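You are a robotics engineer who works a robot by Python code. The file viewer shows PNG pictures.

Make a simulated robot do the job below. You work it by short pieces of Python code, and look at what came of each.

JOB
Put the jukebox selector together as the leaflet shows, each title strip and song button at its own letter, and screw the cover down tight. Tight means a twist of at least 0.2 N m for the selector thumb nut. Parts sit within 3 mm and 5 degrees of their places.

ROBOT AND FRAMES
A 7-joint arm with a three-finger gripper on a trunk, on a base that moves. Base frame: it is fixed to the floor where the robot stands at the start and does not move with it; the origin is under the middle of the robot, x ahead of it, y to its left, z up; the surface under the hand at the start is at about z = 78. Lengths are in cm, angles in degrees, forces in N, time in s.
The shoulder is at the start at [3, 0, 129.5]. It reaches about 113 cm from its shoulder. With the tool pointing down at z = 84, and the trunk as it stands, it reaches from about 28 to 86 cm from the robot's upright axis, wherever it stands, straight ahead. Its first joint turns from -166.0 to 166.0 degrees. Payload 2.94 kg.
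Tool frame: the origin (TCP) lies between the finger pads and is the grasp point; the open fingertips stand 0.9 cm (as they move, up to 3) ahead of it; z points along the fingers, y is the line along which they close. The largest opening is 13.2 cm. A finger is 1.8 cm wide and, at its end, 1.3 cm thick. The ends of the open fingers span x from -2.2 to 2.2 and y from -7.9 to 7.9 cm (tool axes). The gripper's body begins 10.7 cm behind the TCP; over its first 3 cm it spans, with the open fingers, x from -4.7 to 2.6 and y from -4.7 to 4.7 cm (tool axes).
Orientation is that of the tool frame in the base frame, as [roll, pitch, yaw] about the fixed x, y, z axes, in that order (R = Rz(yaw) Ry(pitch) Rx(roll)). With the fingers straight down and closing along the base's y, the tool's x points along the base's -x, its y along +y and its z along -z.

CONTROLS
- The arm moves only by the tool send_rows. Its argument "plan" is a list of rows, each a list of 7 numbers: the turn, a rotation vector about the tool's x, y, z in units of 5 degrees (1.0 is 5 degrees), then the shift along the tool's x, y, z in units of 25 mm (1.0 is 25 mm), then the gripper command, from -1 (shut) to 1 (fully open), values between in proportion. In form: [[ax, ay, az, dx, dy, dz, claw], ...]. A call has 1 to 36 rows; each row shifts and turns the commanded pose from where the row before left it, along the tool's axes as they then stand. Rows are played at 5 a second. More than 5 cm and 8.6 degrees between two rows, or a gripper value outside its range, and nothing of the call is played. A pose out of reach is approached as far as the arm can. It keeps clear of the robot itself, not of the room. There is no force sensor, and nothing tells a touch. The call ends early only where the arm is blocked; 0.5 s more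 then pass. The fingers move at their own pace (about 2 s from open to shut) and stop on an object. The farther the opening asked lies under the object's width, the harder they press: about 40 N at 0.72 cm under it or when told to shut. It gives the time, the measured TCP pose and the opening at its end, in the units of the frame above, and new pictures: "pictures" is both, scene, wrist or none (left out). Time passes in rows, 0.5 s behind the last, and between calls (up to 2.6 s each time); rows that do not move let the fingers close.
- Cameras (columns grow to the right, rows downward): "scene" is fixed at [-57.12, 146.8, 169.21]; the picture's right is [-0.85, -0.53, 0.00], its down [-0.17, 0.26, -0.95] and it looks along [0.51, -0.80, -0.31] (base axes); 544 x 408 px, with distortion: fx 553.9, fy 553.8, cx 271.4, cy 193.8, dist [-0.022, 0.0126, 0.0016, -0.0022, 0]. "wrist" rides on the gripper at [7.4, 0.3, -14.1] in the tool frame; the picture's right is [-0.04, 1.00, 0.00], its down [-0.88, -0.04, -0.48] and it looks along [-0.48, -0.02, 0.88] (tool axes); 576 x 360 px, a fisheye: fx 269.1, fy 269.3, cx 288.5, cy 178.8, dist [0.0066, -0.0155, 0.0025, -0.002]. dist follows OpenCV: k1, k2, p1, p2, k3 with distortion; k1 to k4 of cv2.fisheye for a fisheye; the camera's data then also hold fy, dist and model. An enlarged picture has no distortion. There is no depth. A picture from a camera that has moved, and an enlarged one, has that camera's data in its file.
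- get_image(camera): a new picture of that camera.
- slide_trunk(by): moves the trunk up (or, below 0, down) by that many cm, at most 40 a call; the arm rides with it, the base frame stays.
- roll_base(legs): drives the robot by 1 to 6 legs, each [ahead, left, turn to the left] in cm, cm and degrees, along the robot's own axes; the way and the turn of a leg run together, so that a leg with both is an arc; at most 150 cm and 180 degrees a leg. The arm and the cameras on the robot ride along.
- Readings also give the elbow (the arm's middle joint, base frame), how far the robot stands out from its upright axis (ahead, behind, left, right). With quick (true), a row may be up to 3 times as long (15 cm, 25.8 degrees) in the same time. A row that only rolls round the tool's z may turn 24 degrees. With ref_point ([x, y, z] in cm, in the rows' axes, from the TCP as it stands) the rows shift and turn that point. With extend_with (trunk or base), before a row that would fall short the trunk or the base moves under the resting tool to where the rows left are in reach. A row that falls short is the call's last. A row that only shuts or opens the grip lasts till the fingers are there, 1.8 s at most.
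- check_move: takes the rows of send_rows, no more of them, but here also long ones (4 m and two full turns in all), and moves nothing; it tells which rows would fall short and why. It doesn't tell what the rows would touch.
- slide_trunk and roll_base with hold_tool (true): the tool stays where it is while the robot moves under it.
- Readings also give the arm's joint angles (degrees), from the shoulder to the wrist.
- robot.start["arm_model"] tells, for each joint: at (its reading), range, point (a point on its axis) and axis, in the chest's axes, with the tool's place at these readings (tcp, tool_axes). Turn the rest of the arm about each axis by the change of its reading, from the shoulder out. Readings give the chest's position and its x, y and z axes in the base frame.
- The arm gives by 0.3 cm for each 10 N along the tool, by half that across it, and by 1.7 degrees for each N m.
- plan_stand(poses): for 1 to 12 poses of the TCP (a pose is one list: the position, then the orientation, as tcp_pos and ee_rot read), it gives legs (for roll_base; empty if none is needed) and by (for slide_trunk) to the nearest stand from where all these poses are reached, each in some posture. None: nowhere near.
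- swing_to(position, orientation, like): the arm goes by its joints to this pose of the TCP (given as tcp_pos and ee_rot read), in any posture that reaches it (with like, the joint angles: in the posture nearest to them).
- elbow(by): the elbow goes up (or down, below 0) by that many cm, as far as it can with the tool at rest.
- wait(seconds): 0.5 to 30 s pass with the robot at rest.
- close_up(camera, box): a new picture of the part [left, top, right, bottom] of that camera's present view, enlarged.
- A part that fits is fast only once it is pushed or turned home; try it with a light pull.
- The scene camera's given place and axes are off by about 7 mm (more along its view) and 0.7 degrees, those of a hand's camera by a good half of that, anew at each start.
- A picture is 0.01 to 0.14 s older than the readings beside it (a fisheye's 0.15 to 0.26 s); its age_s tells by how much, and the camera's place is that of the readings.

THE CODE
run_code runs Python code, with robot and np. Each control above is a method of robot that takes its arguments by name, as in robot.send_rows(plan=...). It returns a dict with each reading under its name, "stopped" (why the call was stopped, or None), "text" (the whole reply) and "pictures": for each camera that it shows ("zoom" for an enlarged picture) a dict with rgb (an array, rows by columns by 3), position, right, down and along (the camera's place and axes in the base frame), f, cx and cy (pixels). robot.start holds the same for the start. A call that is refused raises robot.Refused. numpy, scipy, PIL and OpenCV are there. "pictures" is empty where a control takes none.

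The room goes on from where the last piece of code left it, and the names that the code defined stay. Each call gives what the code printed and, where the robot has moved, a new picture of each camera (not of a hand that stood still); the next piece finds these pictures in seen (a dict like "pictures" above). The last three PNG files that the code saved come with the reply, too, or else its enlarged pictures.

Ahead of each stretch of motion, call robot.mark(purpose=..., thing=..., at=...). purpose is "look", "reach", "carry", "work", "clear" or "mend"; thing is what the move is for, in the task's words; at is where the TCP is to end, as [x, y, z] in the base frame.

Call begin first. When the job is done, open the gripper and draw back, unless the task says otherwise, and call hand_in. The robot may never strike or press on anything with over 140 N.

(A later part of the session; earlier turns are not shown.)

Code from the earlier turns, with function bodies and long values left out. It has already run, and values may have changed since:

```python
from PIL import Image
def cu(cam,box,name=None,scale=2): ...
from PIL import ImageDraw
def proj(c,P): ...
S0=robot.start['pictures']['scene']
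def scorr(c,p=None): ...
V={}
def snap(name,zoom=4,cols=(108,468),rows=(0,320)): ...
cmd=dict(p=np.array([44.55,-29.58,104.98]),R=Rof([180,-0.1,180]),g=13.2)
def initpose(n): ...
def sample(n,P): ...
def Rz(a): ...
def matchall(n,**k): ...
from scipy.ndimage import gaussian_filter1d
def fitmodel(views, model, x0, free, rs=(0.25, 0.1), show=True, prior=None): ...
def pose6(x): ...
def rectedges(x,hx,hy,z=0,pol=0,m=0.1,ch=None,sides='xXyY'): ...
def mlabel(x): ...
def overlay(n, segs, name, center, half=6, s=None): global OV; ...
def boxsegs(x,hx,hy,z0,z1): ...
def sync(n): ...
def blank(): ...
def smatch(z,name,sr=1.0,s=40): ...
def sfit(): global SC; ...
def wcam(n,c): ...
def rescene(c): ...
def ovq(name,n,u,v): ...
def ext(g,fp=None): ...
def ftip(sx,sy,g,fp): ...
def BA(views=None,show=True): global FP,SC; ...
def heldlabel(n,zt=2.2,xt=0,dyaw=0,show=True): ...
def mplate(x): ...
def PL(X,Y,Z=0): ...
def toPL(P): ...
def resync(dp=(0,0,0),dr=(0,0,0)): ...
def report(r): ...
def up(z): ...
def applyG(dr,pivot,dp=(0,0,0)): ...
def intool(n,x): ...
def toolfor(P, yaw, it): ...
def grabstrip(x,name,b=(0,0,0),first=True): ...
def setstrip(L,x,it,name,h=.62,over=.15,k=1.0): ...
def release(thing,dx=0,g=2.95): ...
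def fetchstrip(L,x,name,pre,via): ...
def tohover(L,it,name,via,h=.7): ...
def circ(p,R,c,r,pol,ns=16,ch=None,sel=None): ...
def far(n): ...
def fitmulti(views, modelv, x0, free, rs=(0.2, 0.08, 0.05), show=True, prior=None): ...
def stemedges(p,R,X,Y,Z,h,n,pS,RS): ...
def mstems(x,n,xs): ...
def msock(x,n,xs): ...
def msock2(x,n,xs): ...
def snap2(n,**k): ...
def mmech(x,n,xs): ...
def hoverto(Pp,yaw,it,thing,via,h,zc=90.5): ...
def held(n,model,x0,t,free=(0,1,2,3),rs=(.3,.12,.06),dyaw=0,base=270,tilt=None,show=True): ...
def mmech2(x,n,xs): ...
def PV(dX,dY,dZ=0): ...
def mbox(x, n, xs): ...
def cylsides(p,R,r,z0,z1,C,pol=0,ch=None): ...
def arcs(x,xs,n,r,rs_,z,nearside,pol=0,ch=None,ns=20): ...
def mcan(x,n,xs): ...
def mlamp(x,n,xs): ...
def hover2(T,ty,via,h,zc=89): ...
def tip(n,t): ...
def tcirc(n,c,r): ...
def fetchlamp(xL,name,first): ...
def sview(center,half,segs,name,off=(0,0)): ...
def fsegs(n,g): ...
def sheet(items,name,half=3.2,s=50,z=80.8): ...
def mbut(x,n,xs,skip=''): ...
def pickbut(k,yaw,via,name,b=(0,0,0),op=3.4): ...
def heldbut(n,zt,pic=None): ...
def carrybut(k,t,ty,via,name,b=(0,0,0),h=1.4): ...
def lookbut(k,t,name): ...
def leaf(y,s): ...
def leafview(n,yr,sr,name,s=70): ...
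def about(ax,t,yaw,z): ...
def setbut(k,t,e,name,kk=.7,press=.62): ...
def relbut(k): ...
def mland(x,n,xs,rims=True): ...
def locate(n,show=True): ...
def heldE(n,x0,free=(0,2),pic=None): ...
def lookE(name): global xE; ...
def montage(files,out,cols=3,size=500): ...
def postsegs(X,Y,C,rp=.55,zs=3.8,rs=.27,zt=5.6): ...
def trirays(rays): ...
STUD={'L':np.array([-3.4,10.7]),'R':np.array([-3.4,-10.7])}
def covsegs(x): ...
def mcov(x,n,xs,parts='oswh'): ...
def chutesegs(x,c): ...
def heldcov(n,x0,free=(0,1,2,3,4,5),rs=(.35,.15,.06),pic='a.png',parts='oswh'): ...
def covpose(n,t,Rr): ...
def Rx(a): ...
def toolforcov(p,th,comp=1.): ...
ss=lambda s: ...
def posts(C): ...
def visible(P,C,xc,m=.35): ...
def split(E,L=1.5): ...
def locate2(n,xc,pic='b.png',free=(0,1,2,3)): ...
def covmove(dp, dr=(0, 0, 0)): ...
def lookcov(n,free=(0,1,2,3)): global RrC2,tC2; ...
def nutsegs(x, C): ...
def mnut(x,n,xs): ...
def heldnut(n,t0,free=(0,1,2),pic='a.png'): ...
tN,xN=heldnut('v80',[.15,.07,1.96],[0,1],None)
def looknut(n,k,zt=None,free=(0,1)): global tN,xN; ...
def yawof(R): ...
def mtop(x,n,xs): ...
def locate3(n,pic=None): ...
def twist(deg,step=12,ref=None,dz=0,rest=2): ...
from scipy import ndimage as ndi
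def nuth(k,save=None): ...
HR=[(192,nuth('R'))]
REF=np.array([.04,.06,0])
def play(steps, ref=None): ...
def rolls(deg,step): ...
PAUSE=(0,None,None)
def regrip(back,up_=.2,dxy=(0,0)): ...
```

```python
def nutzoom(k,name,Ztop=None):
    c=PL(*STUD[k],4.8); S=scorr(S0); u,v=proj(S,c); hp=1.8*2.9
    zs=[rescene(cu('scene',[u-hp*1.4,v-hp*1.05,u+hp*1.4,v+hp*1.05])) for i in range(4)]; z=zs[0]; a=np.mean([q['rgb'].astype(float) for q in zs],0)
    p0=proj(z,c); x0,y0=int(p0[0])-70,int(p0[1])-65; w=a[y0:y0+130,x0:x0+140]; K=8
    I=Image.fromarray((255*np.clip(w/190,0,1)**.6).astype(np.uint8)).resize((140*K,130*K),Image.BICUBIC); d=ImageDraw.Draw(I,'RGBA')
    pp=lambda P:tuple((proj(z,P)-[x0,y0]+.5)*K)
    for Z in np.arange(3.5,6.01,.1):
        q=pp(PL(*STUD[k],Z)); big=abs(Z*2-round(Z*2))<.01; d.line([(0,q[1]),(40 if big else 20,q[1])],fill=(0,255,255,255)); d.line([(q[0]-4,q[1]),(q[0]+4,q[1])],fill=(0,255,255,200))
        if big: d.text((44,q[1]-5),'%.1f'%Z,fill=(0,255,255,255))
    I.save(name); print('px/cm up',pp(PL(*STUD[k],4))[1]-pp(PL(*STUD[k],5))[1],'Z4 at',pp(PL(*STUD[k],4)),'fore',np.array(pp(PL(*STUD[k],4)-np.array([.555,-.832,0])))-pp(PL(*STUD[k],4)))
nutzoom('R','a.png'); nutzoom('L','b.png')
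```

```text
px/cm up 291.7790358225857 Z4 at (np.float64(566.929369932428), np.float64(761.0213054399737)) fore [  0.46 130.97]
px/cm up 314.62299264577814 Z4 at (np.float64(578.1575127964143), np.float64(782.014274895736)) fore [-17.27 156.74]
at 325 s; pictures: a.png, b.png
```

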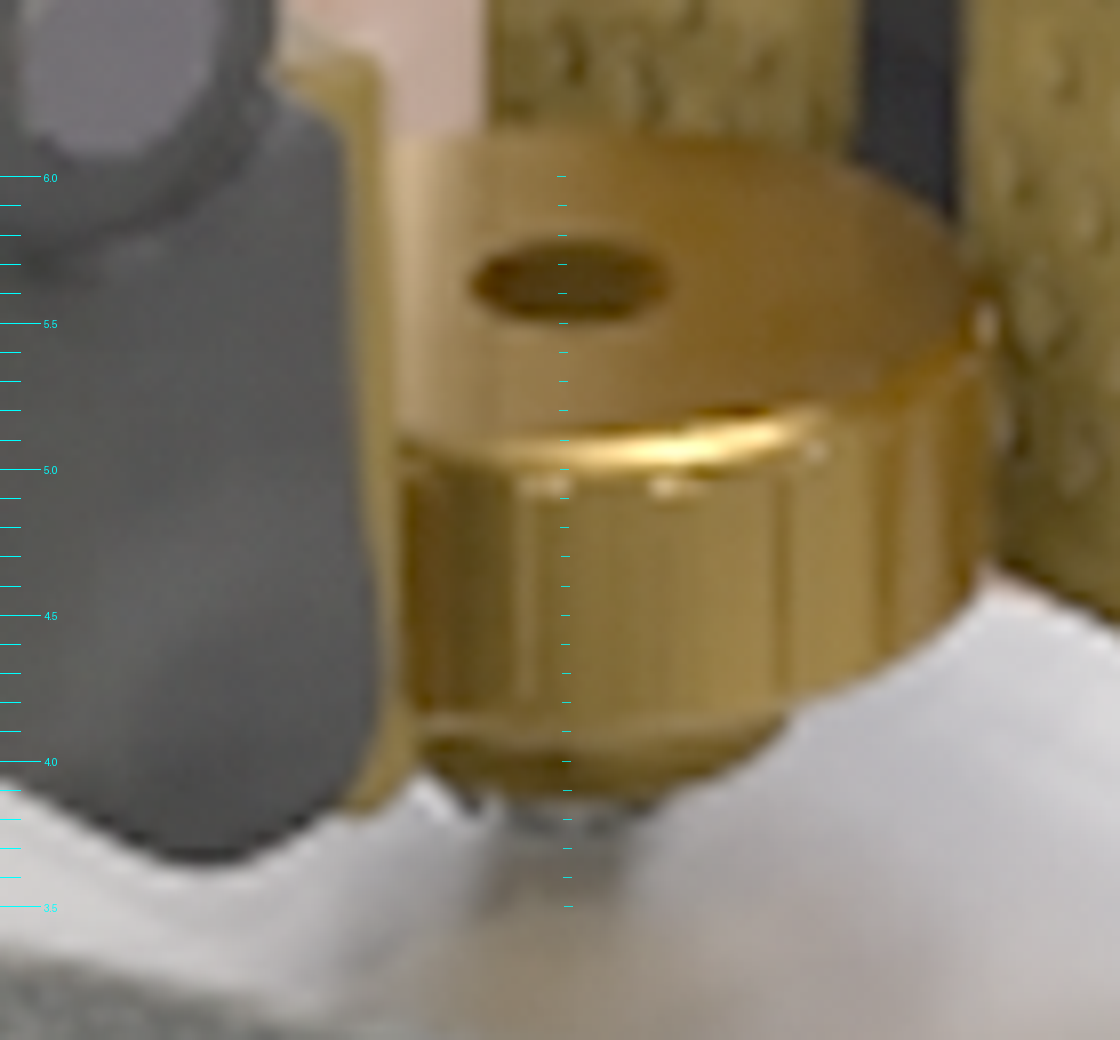

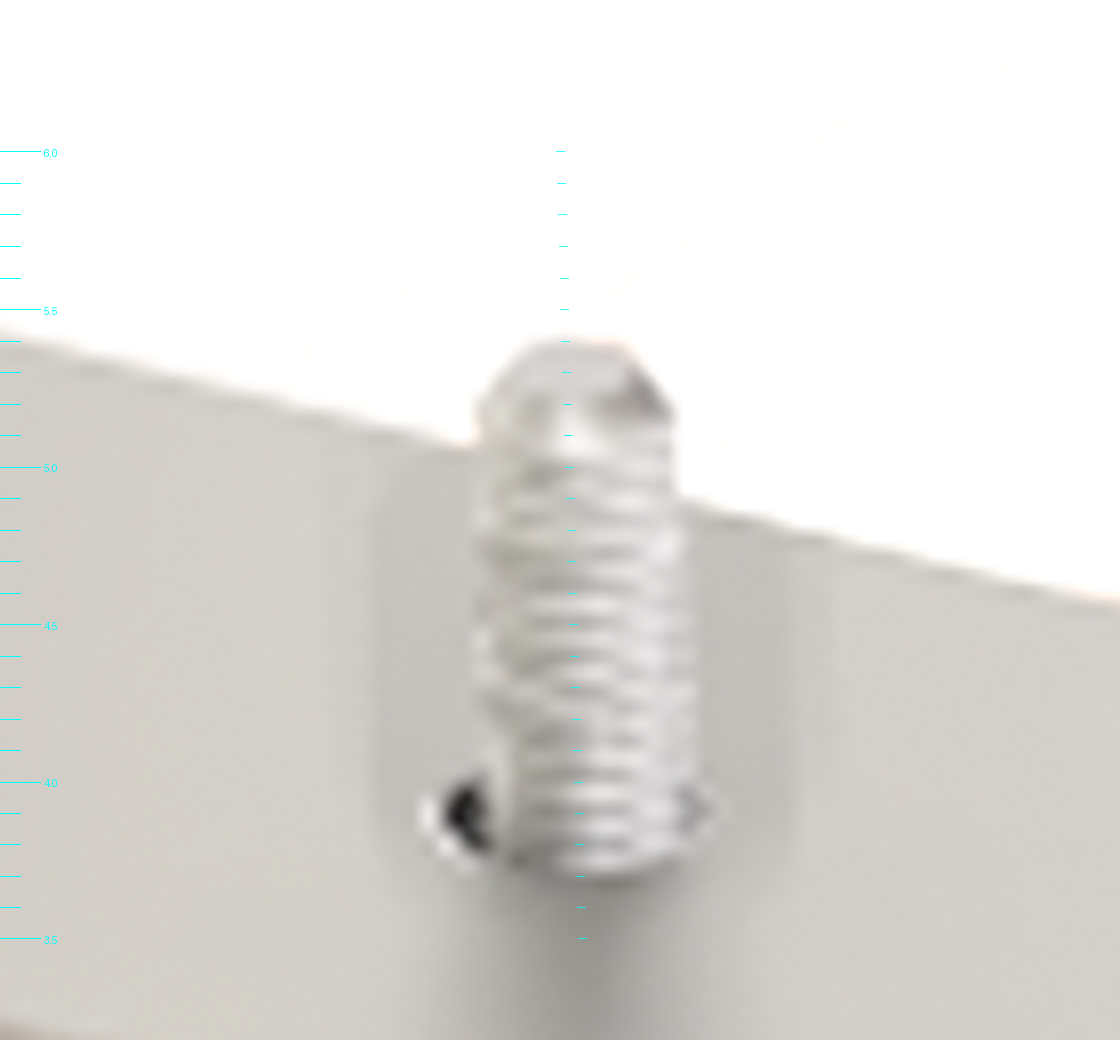

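```python
REF=np.array([.0,.03,0])
play(regrip(336,.04,(-.04,0))+[(8,(0,0,-.1),None)]+rolls(328,22)+[PAUSE,PAUSE])
HR.append((1008,nuth('R')))
nutzoom('R','a.png')
def ribs(n,name=None):
    # angle of the nut's ribs in the tool frame (mod 18 deg)
    t,x=heldnut(n,[0,.03,1.85],[0,1],None); v=V[n]; c=v['p']+v['R']@t[:3]
    a=np.radians(np.arange(-45,45,.25)); zs=np.arange(.12,.9,.04)
    P=c+np.stack([1.33*np.cos(a)[None,:]+0*zs[:,None],1.33*np.sin(a)[None,:]+0*zs[:,None],zs[:,None]+0*a[None,:]],-1)@v['R'].T
    im=sample(n,P)
    if name: overlay(n,[],name,c+v['R']@[0,0,.5],2.2)
    g=im.astype(float).mean(2)[:2].mean(0); g=g-gaussian_filter1d(g,40)
    ph=np.degrees(np.angle((g*np.exp(20j*a)).sum()))/20; print('rib phase',round(ph,2)); return ph
snap2('v88'); ribs('v88','c.png'); ribs('v87'); ribs('v86'); ribs('v85'); ribs('v83')
```

```text
t 333.4 tcp [50.29, -13.47, 86.61] [-179.8, -0.1, -20.4] gap 2.43 err [-0.1   0.24 -0.01] [ 0.15 -0.16 -0.4 ] stop None J [32.0, 12.9, 38.0, 95.3, 0.5, 33.5, 168.1]
nut hole dx px, top Z, area [0.99, 5.546, 157.721] [0.03 0.   1.05]
px/cm up 291.7790358225857 Z4 at (np.float64(566.929369932428), np.float64(761.0213054399737)) fore [  0.46 130.97]
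v88 cam in tool [  7.36   0.37 -14.11] [[-0.0438, 0.999, 0.0007], [-0.8794, -0.0382, -0.4746], [-0.4741, -0.0214, 0.8802]] 9 6.7
fit [-0.135, 0.06, 1.85, 0.0, 0.0] n 32 inl 21 med 0.009
rib phase -4.1
fit [-0.035, -0.009, 1.85, 0.0, 0.0] n 32 inl 23 med 0.009
rib phase 5.04
fit [0.102, 0.078, 1.85, 0.0, 0.0] n 32 inl 32 med 0.007
rib phase -8.91
fit [0.137, 0.08, 1.85, 0.0, 0.0] n 32 inl 29 med 0.006
rib phase 0.68
fit [0.169, 0.086, 1.85, 0.0, 0.0] n 32 inl 32 med 0.005
rib phase 8.47
at 333 s; pictures: scene, wrist, a.png, c.png
```

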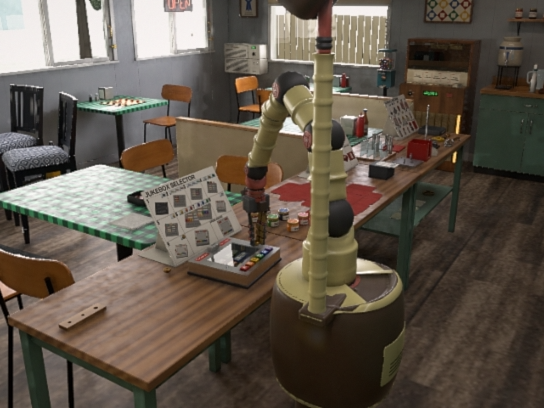

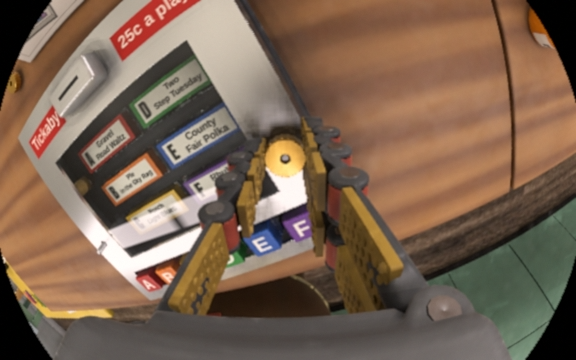

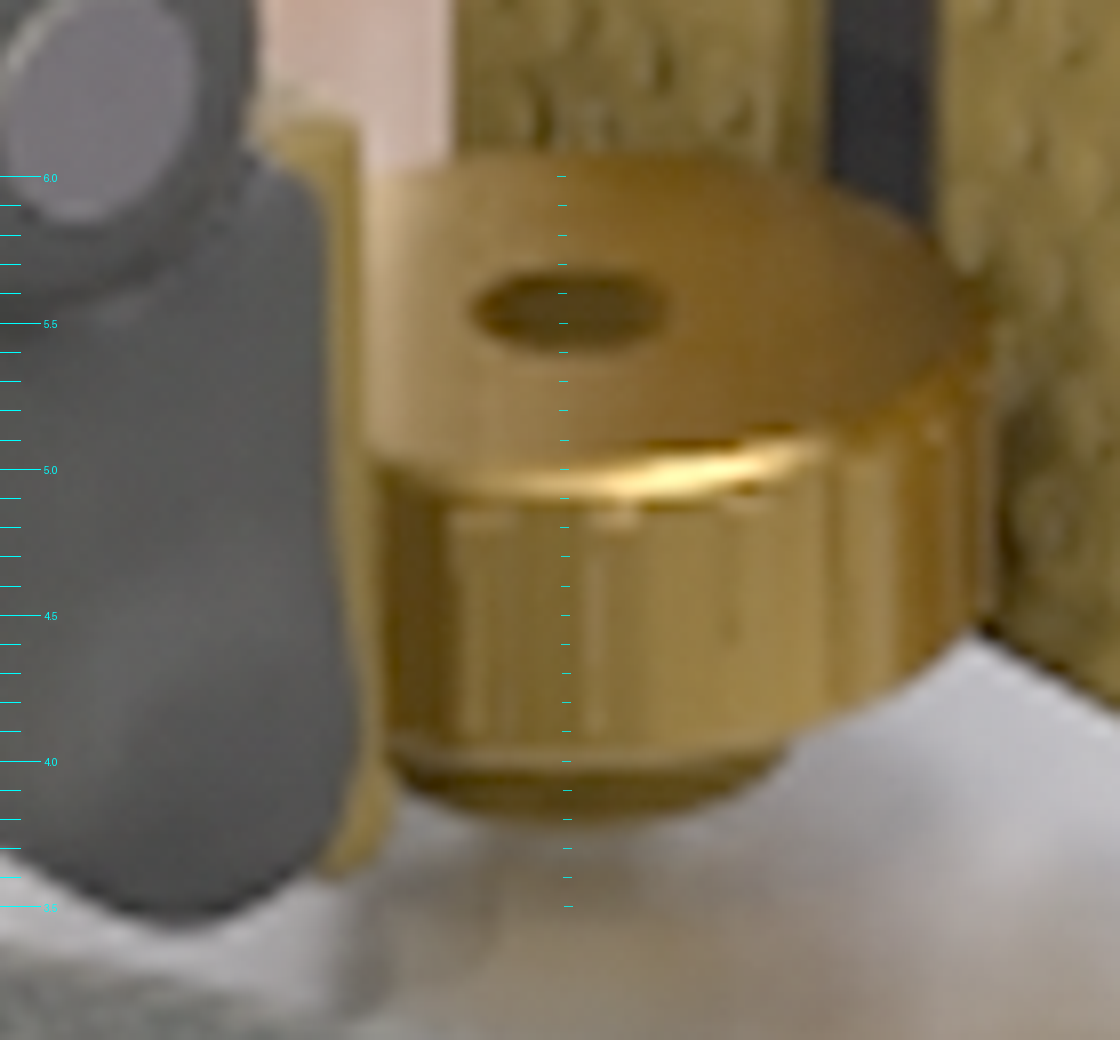

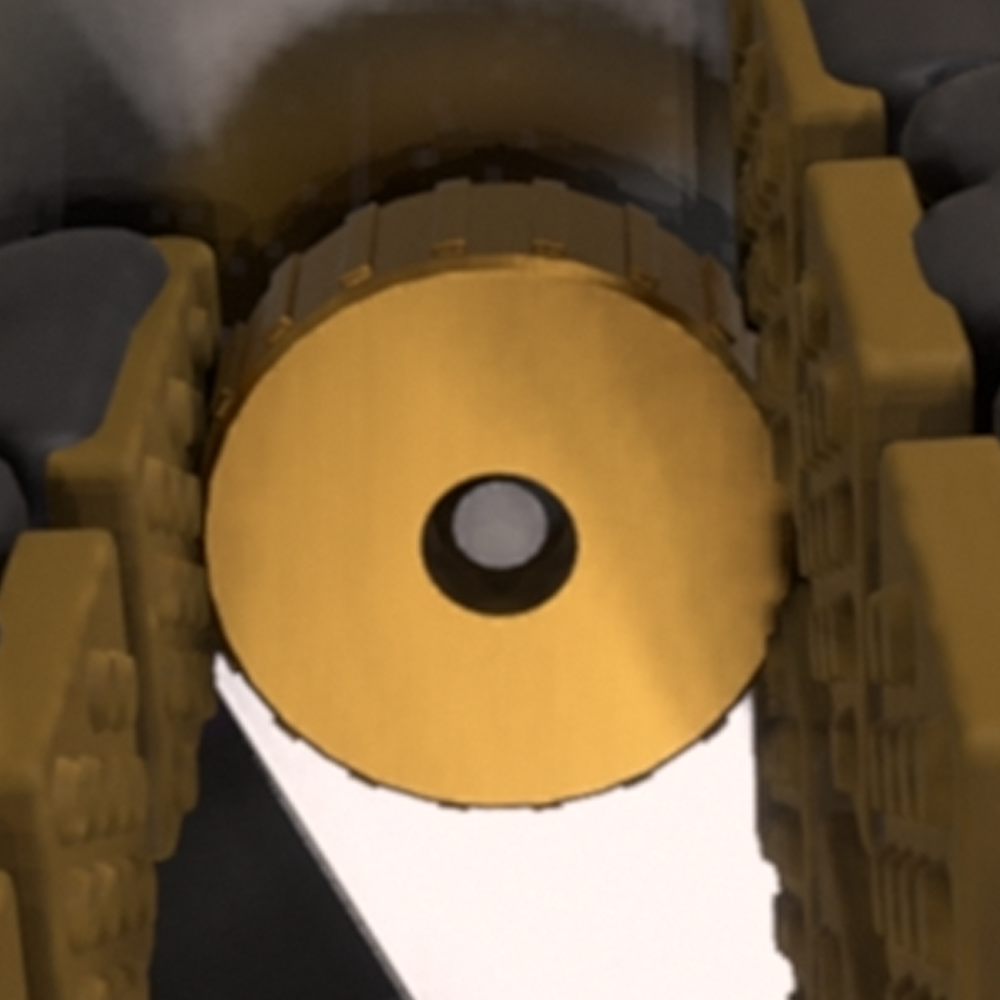

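```python
def ribs(n,name=None,show=True):
    import io,contextlib
    with contextlib.redirect_stdout(io.StringIO()): t,x=heldnut(n,[0,.03,1.8],[0,1,2],None)
    v=V[n]; c=v['p']+v['R']@t[:3]
    a=np.radians(np.arange(-54,54,.25)); zs=np.arange(.05,1.25,.02)
    P=c+np.stack([1.31*np.cos(a)[None,:]+0*zs[:,None],1.31*np.sin(a)[None,:]+0*zs[:,None],zs[:,None]+0*a[None,:]],-1)@v['R'].T
    im=sample(n,P); g=np.log(im.astype(float).mean(2)+10)
    e=np.abs(gaussian_filter1d(gaussian_filter1d(g,2,axis=0),2,axis=1,order=1))
    out=[]
    for sl in (slice(2,12),slice(14,40),slice(42,56)):
        w=np.minimum(e[sl],np.percentile(e[sl],97)).mean(0); w=w-w.mean(); s=(w*np.exp(20j*a)).sum(); out.append((round(np.degrees(np.angle(s))/20,1),round(abs(s)/np.abs(w).sum(),2)))
    if show: print(n,t[:3].round(2),out)
    return im[::-1],out[0][0]
def strips(names,file):
    ims=[ribs(n)[0] for n in names]; a=np.vstack([np.vstack([m/np.percentile(m,98)*230,np.zeros((3,m.shape[1],3))]) for m in ims]); Image.fromarray(np.clip(a,0,255).astype(np.uint8)).resize((a.shape[1]*3,a.shape[0]*2),Image.BICUBIC).save(file)
strips(['v81','v83','v84','v85','v86','v87','v88'],'a.png')
```

```text
v81 [0.27 0.08 1.72] [(np.float64(8.9), np.float64(0.38)), (np.float64(-8.2), np.float64(0.22)), (np.float64(-4.3), np.float64(0.11))]
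v83 [0.24 0.09 1.69] [(np.float64(-7.4), np.float64(0.27)), (np.float64(-6.7), np.float64(0.18)), (np.float64(1.1), np.float64(0.01))]
v84 [0.27 0.1  1.56] [(np.float64(-6.9), np.float64(0.16)), (np.float64(-7.0), np.float64(0.18)), (np.float64(3.7), np.float64(0.05))]
v85 [0.26 0.09 1.57] [(np.float64(-7.8), np.float64(0.17)), (np.float64(-8.1), np.float64(0.16)), (np.float64(6.0), np.float64(0.1))]
v86 [0.22 0.09 1.58] [(np.float64(-7.9), np.float64(0.14)), (np.float64(8.3), np.float64(0.16)), (np.float64(5.4), np.float64(0.17))]
v87 [0.17 0.01 1.4 ] [(np.float64(4.9), np.float64(0.05)), (np.float64(2.6), np.float64(0.21)), (np.float64(7.3), np.float64(0.27))]
v88 [0.09 0.08 1.34] [(np.float64(-6.2), np.float64(0.23)), (np.float64(-5.1), np.float64(0.14)), (np.float64(-6.7), np.float64(0.17))]
at 333 s; pictures: a.png
```

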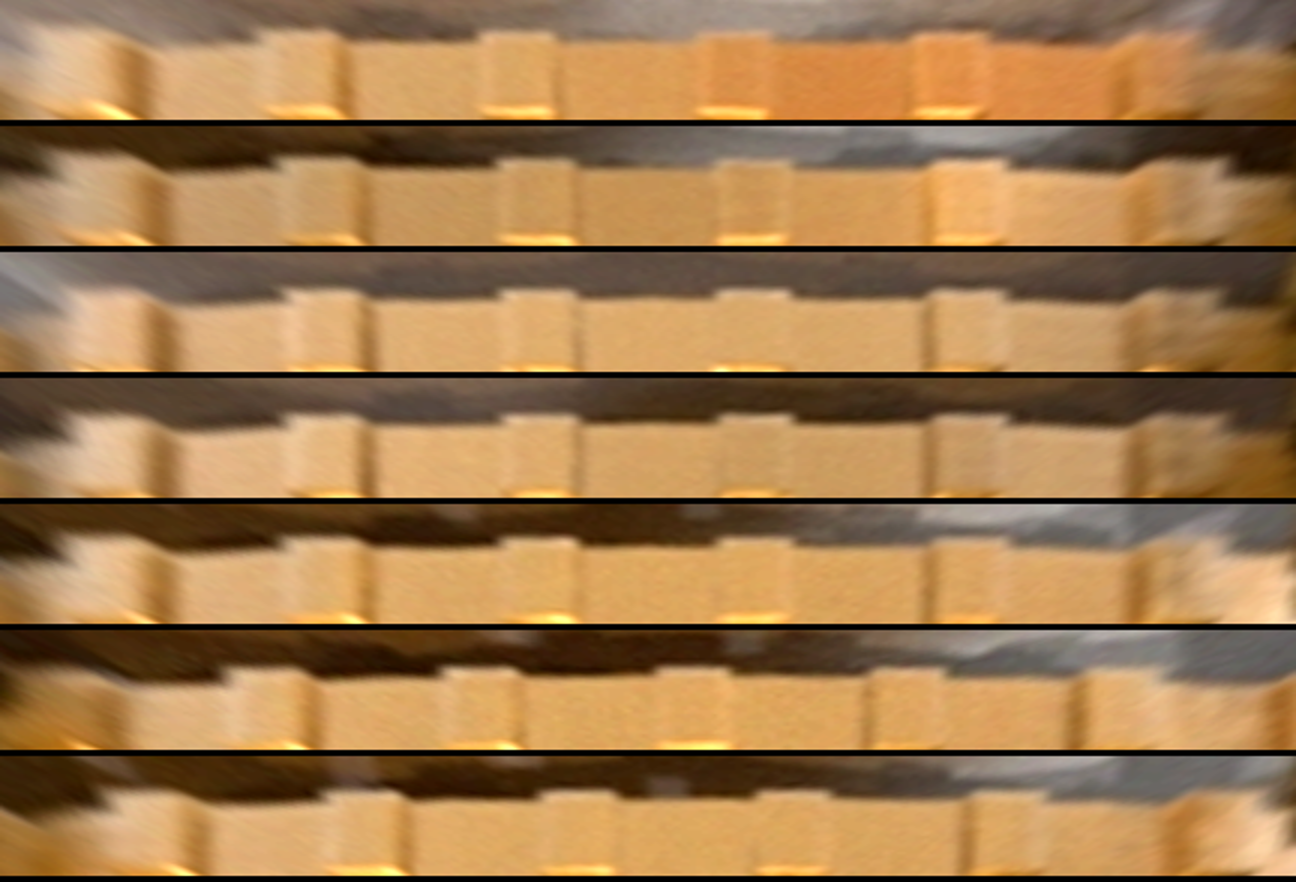

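```python
def ribs(n,name=None,show=True):
    import io,contextlib
    with contextlib.redirect_stdout(io.StringIO()): t,x=heldnut(n,[0,.03,1.7],[0,1],None)
    v=V[n]; c=v['p']+v['R']@t[:3]
    a=np.radians(np.arange(-54,54,.25)); zs=np.arange(-.05,1.45,.02)
    P=c+np.stack([1.31*np.cos(a)[None,:]+0*zs[:,None],1.31*np.sin(a)[None,:]+0*zs[:,None],zs[:,None]+0*a[None,:]],-1)@v['R'].T
    im=sample(n,P); g=np.log(im.astype(float)[:,:,0]+8)-.7*np.log(im.astype(float)[:,:,2]+8)
    e=np.abs(gaussian_filter1d(gaussian_filter1d(g,2,axis=1),1.2,axis=0,order=1))[35:-3]; e=e**4
    zc=(e*np.arange(len(e))[:,None]).sum(0)/e.sum(0); zc=(zc-gaussian_filter1d(zc,36))[72:-72]; s=(np.clip(zc,-4,4)*np.exp(20j*a[72:-72])).sum()
    ph=np.degrees(np.angle(s))/20
    if show: print(n,t[:2].round(2),'rib phase %.1f'%ph,'q %.2f'%(abs(s)/np.abs(np.clip(zc,-4,4)).sum()))
    return im[::-1],ph
def snapn(n): snap(n,cols=(228,348),rows=(100,210)); initpose(n)
play([(0,(0,0,.14),None),(0,None,3.6)]+rolls(-336,24)+[PAUSE,(0,None,2.15),PAUSE])
snap2('v89')
play([(8,(0,0,-.06),None)]+rolls(184,21)+[PAUSE,PAUSE])
snap2('v90'); HR.append((1200,nuth('R'))); nutzoom('R','b.png')
strips(['v86','v87','v88','v89','v90'],'a.png')
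```

```text
t 338.8 tcp [50.26, -13.45, 86.81] [-179.8, 0.1, -44.3] gap 2.54 err [-0.14  0.27  0.05] [ 0.21 -0.07 -0.3 ] stop None J [32.0, 12.8, 37.8, 95.2, 0.5, 34.0, -168.0]
v89 cam in tool [  7.49   0.51 -14.18] [[-0.0412, 0.9992, -0.0017], [-0.8774, -0.037, -0.4783], [-0.4779, -0.0182, 0.8782]] 9 6.9
t 341.3 tcp [50.2, -13.34, 86.86] [-179.8, -0.1, 123.9] gap 2.38 err [-0.15  0.42  0.16] [-0.03  0.22 -0.1 ] stop None J [31.9, 12.9, 37.8, 95.3, 0.0, 33.9, 24.4]
v90 cam in tool [  7.28   0.15 -14.09] [[-0.0426, 0.9991, -0.0008], [-0.8793, -0.0379, -0.4748], [-0.4744, -0.0196, 0.8801]] 9 5.9
nut hole dx px, top Z, area [1.226, 5.501, 177.681] [0.01 0.   0.14]
px/cm up 291.7790358225857 Z4 at (np.float64(566.929369932428), np.float64(761.0213054399737)) fore [  0.46 130.97]
v86 [0.17 0.08] rib phase 6.2 q 0.32
v87 [ 0.03 -0.  ] rib phase 4.2 q 0.25
v88 [-0.07  0.06] rib phase 4.5 q 0.13
v89 [0.04 0.01] rib phase 5.6 q 0.43
v90 [0.19 0.  ] rib phase -1.1 q 0.26
at 341 s; pictures: scene, wrist, b.png, a.png
```

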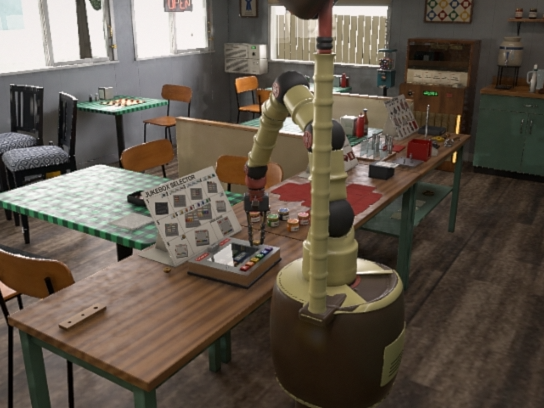

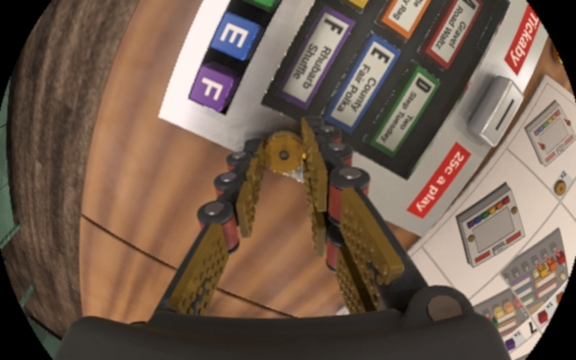

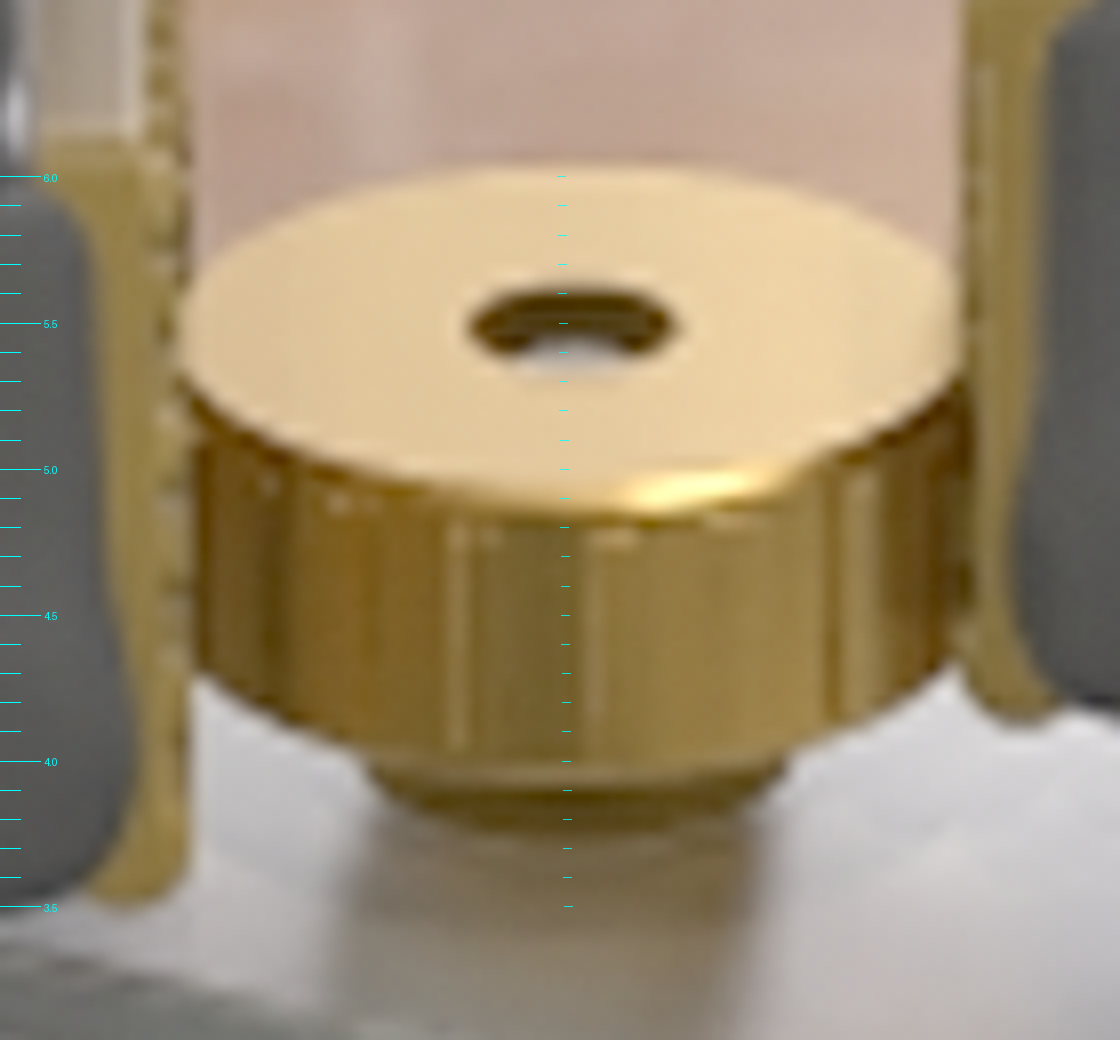

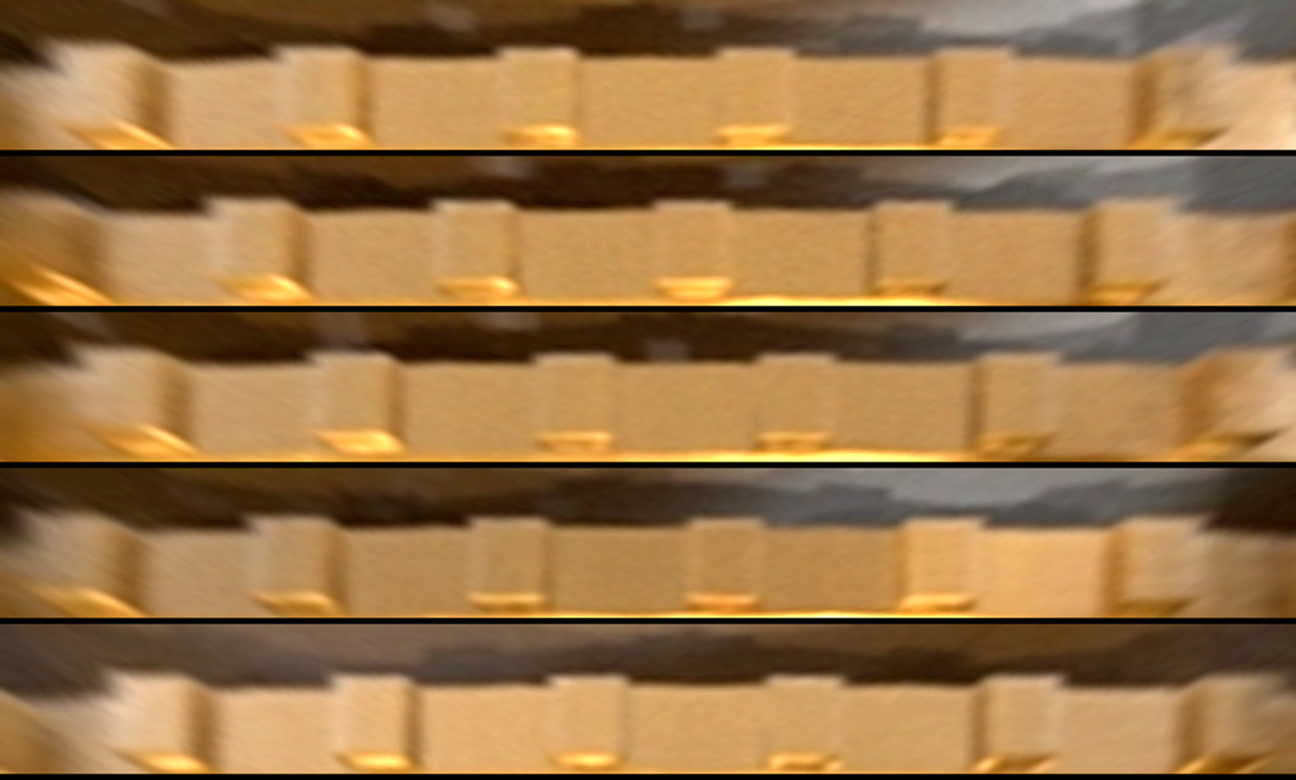

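```python
play(rolls(45,11.25)+[PAUSE,PAUSE],ref=(.05,.02,0))
snap2('v91'); HR.append((1245,nuth('R'))); nutzoom('R','b.png')
strips(['v89','v90','v91'],'a.png')
```

```text
t 342.6 tcp [50.17, -13.36, 86.86] [180.0, -0.1, 78.7] gap 2.38 err [-0.14  0.39  0.16] [ 0.1  -0.02 -0.3 ] stop None J [32.1, 12.7, 37.9, 95.5, 0.4, 33.6, 69.0]
v91 cam in tool [  7.14   0.26 -14.06] [[-0.0438, 0.999, -0.004], [-0.8784, -0.0404, -0.4762], [-0.4759, -0.0174, 0.8793]] 9 6.9
nut hole dx px, top Z, area [2.392, 5.503, 73.273] [0.07 0.   2.34]
px/cm up 291.7790358225857 Z4 at (np.float64(566.929369932428), np.float64(761.0213054399737)) fore [  0.46 130.97]
v89 [0.04 0.01] rib phase 5.6 q 0.43
v90 [0.19 0.  ] rib phase -1.1 q 0.26
v91 [0.21 0.  ] rib phase 1.5 q 0.29
at 343 s; pictures: scene, wrist, b.png, a.png
```

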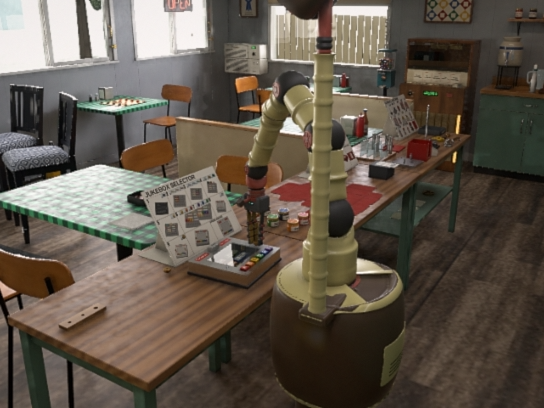

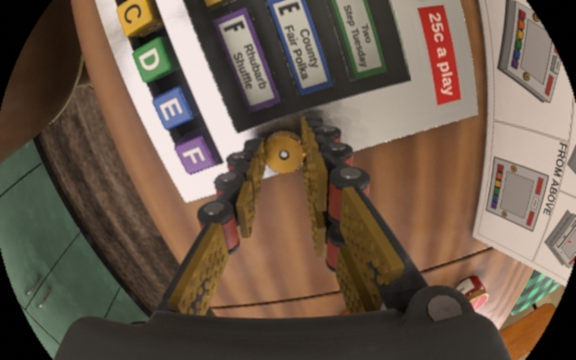

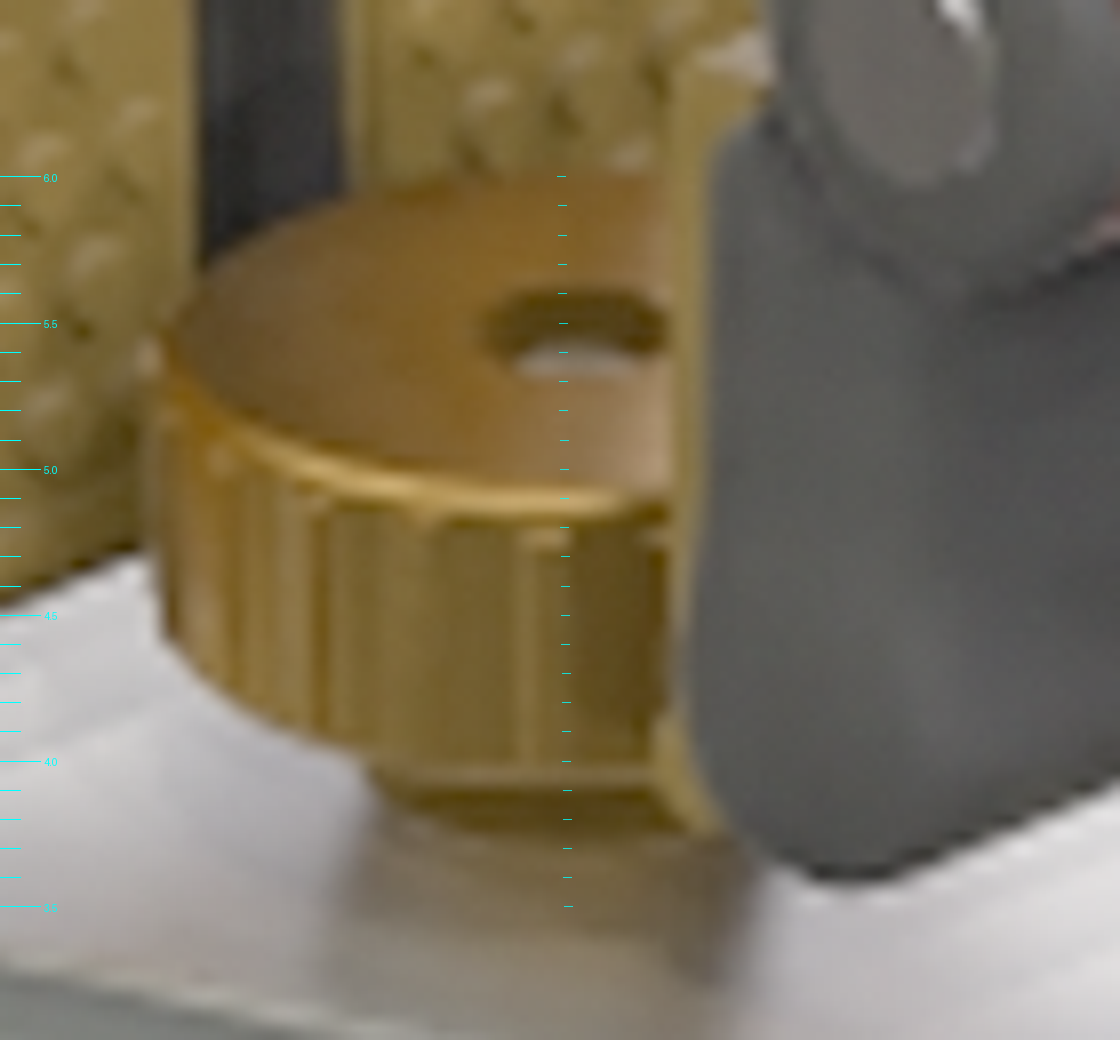

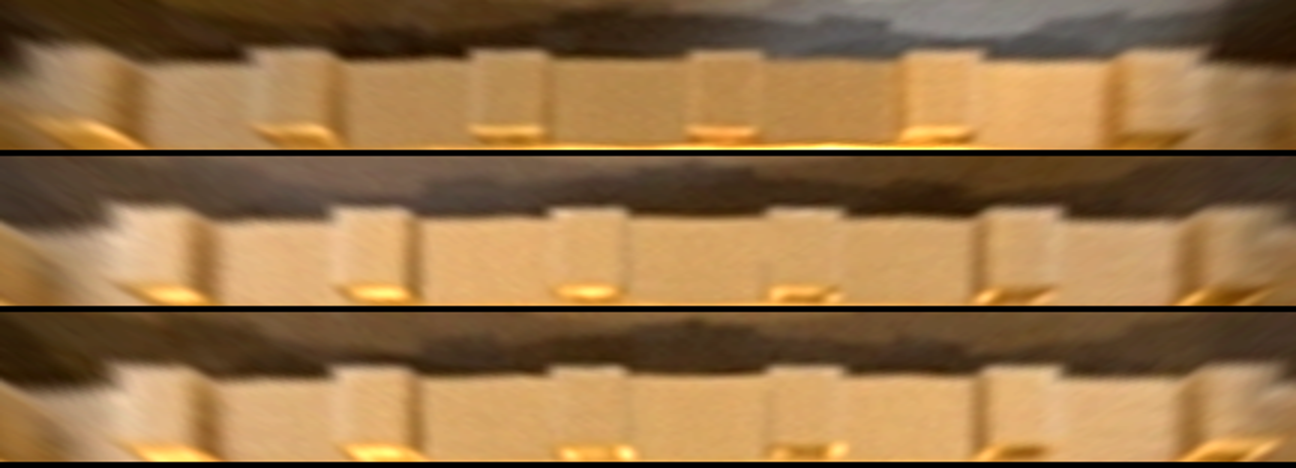

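```python
def scenepos():
    z=rescene(cu('scene',[195,232,285,300])); return z['rgb'].astype(np.float32).mean(2)
import cv2
SREF=scenepos()
def moved():
    a=scenepos(); out=[]
    for (x0,y0,x1,y1) in [(230,215,340,330),(0,150,130,280)]:
        t=SREF[y0+15:y1-15,x0+15:x1-15]; m=cv2.matchTemplate(a[y0:y1,x0:x1],t,cv2.TM_CCOEFF_NORMED); j,i=np.unravel_index(m.argmax(),m.shape); out.append((int(i-15),int(j-15),round(float(m.max()),2)))
    print('selector shift px',out); return max(abs(o[0])+abs(o[1]) for o in out)
def feat(n):
    im=ribs(n,show=False)[0].astype(float); g=np.log(im[:,:,0]+8); g=g[14:72,40:-40]
    e=np.hypot(gaussian_filter1d(gaussian_filter1d(g,1.5,axis=0),1.5,axis=1,order=1),0*g); return np.minimum(e,np.percentile(e,95))
def slip(n1,n2):
    a,b=feat(n1),feat(n2); a=a-a.mean(1,keepdims=True); b=b-b.mean(1,keepdims=True); sh=np.arange(-36,37)
    c=[(a[:,36:-36]*b[:,36+s:b.shape[1]-36+s]).sum()/np.sqrt((a[:,36:-36]**2).sum()*(b[:,36+s:b.shape[1]-36+s]**2).sum()) for s in sh]
    s=sh[np.argmax(c)]*.25; print('slip',n1,n2,s,round(max(c),2)); return s
for a,b in [('v83','v84'),('v84','v85'),('v85','v86'),('v89','v90'),('v90','v91')]: slip(a,b)
Image.fromarray(SREF.astype(np.uint8)).save('c.png')
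play(rolls(50,12.5)+[PAUSE,PAUSE],ref=(.05,.02,0)); snap2('v92'); s=slip('v91','v92'); m=moved(); L=['v91','v92']
if abs(s)<1.5 and m<2:
    play(rolls(49,12.5)+[PAUSE,PAUSE],ref=(.05,.02,0)); snap2('v93'); s=slip('v92','v93'); m=moved(); L.append('v93')
nutzoom('R','b.png'); strips(L,'a.png')
```

```text
slip v83 v84 0.0 0.71
slip v84 v85 0.0 0.82
slip v85 v86 0.0 0.73
slip v89 v90 6.5 0.65
slip v90 v91 0.0 0.82
t 343.9 tcp [50.16, -13.35, 86.85] [-180.0, -0.1, 28.5] gap 2.38 err [-0.13  0.36  0.15] [ 0.05 -0.09 -0.5 ] stop None J [31.9, 12.9, 37.8, 95.4, 0.2, 33.8, 119.5]
v92 cam in tool [  7.28   0.54 -14.11] [[-0.042, 0.9991, 0.0007], [-0.8783, -0.0366, -0.4766], [-0.4762, -0.0206, 0.8791]] 9 6.3
slip v91 v92 0.0 0.74
selector shift px [(0, 0, 0.98), (0, 0, 1.0)]
t 345.2 tcp [50.18, -13.33, 86.85] [179.8, 0.4, -20.1] gap 2.38 err [-0.12  0.34  0.15] [-0.05  0.44 -0.1 ] stop None J [31.8, 13.0, 37.6, 95.4, -0.1, 34.1, 168.6]
v93 cam in tool [  7.41   0.55 -14.04] [[-0.0447, 0.999, 0.0019], [-0.8785, -0.0384, -0.4762], [-0.4757, -0.0229, 0.8793]] 9 6.2
slip v92 v93 0.0 0.69
selector shift px [(0, 0, 1.0), (0, 0, 1.0)]
px/cm up 291.7790358225857 Z4 at (np.float64(566.929369932428), np.float64(761.0213054399737)) fore [  0.46 130.97]
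v91 [0.21 0.  ] rib phase 1.5 q 0.29
v92 [0.19 0.  ] rib phase -2.8 q 0.18
v93 [0.19 0.01] rib phase 7.9 q 0.19
at 345 s; pictures: scene, wrist, c.png, b.png, a.png
```

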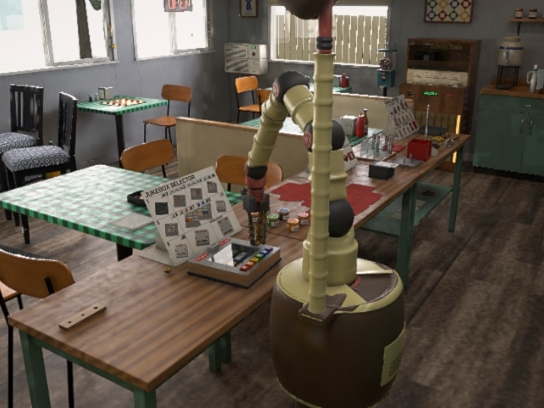

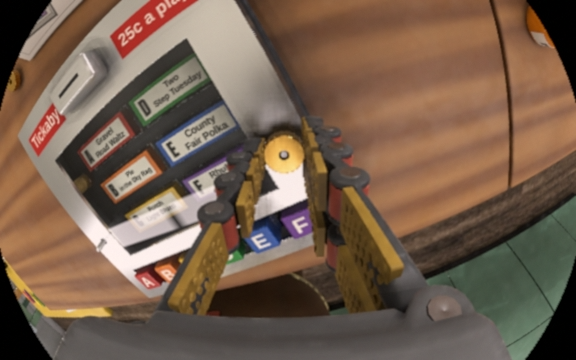

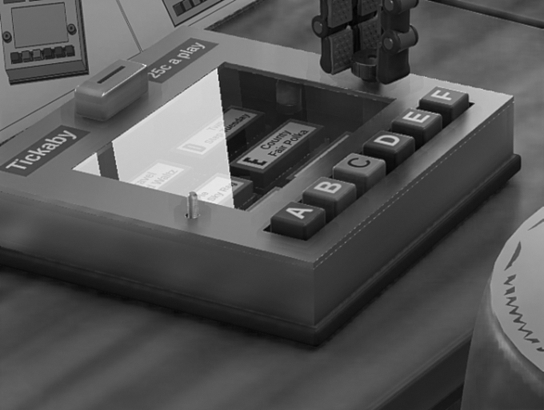

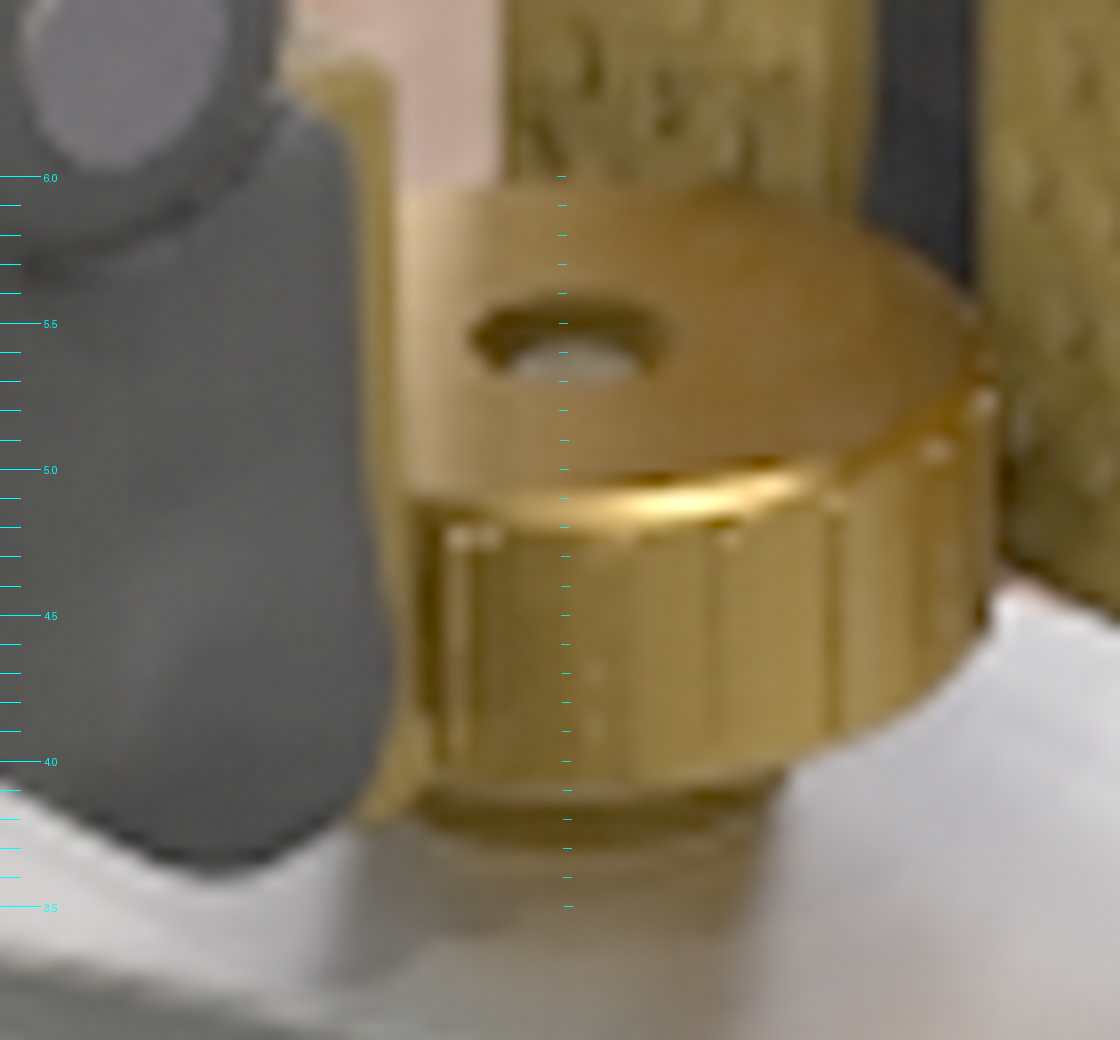

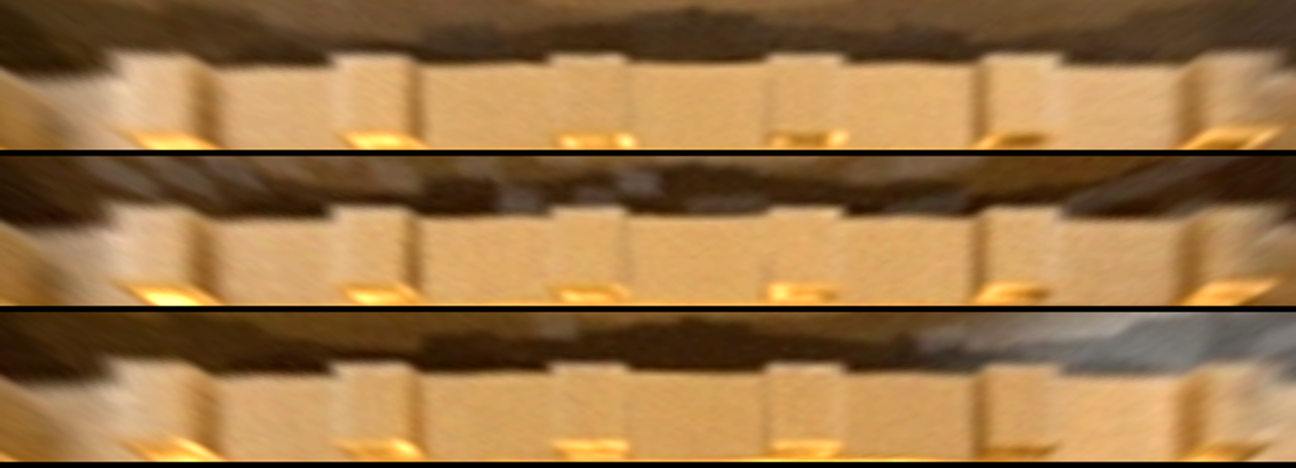

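```python
play([(0,(0.02,0,.0),None),(0,None,3.6)]+rolls(-336,24)+[PAUSE,(0,None,2.1),PAUSE],ref=(.03,.02,0))
snap2('w0'); L=['w0']; tot=1344
for i in range(1,8):
    play(rolls(42,10.5)+[PAUSE,PAUSE],ref=(.03,.02,0)); n='w%d'%i; snap2(n); s=slip(L[-1],n); m=moved(); L.append(n); tot+=42
    print(tot)
    if abs(s)>1.2 or m>=2: break
nutzoom('R','b.png'); strips(L,'a.png')
```

```text
t 350.8 tcp [50.29, -13.3, 86.85] [180.0, 0.2, -44.3] gap 2.44 err [-0.04  0.36  0.15] [ 0.14  0.14 -0.3 ] stop None J [31.8, 13.0, 37.5, 95.4, 0.0, 34.1, -167.5]
w0 cam in tool [  7.69   0.38 -14.08] [[-0.0425, 0.9991, -0.0024], [-0.8789, -0.0386, -0.4754], [-0.4751, -0.0181, 0.8797]] 9 5.3
t 352.1 tcp [50.15, -13.38, 86.94] [-180.0, 0.0, -86.4] gap 2.44 err [-0.21  0.28  0.24] [ 0.  -0.  -0.4] stop None J [31.8, 12.8, 37.6, 95.6, 0.0, 33.7, -125.3]
w1 cam in tool [  7.51   0.24 -14.04] [[-0.0442, 0.999, -0.0007], [-0.8793, -0.0392, -0.4746], [-0.4741, -0.0203, 0.8802]] 9 6.1
slip w0 w1 0.0 0.63
selector shift px [(0, 0, 1.0), (0, 0, 1.0)]
1386
t 353.4 tcp [50.13, -13.43, 86.93] [179.8, -0.3, -128.6] gap 2.44 err [-0.25  0.25  0.23] [-0.11  0.34 -0.6 ] stop None J [31.7, 13.1, 37.5, 95.3, -0.4, 34.1, -82.7]
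w2 cam in tool [  7.49   0.09 -14.03] [[-0.0423, 0.9991, 0.0017], [-0.8783, -0.0364, -0.4766], [-0.4761, -0.0217, 0.8791]] 9 6.8
slip w1 w2 0.0 0.62
selector shift px [(0, 0, 0.99), (0, 0, 1.0)]
1428
t 354.7 tcp [50.09, -13.47, 86.85] [-179.8, -0.3, -170.3] gap 2.41 err [-0.29  0.24  0.15] [-0.25  0.26 -0.3 ] stop None J [31.7, 13.1, 37.5, 95.4, -0.6, 34.1, -40.7]
w3 cam in tool [  7.37   0.17 -14.16] [[-0.0425, 0.9991, -0.0012], [-0.881, -0.038, -0.4716], [-0.4713, -0.019, 0.8818]] 9 5.7
slip w2 w3 5.25 0.8
selector shift px [(0, 0, 1.0), (0, 0, 1.0)]
1470
px/cm up 291.7790358225857 Z4 at (np.float64(566.929369932428), np.float64(761.0213054399737)) fore [  0.46 130.97]
w0 [0.2 0.1] rib phase 6.5 q 0.50
w1 [0.21 0.1 ] rib phase 8.0 q 0.28
w2 [0.22 0.09] rib phase 7.6 q 0.29
w3 [0.17 0.06] rib phase -5.1 q 0.60
at 355 s; pictures: scene, wrist, b.png, a.png
```

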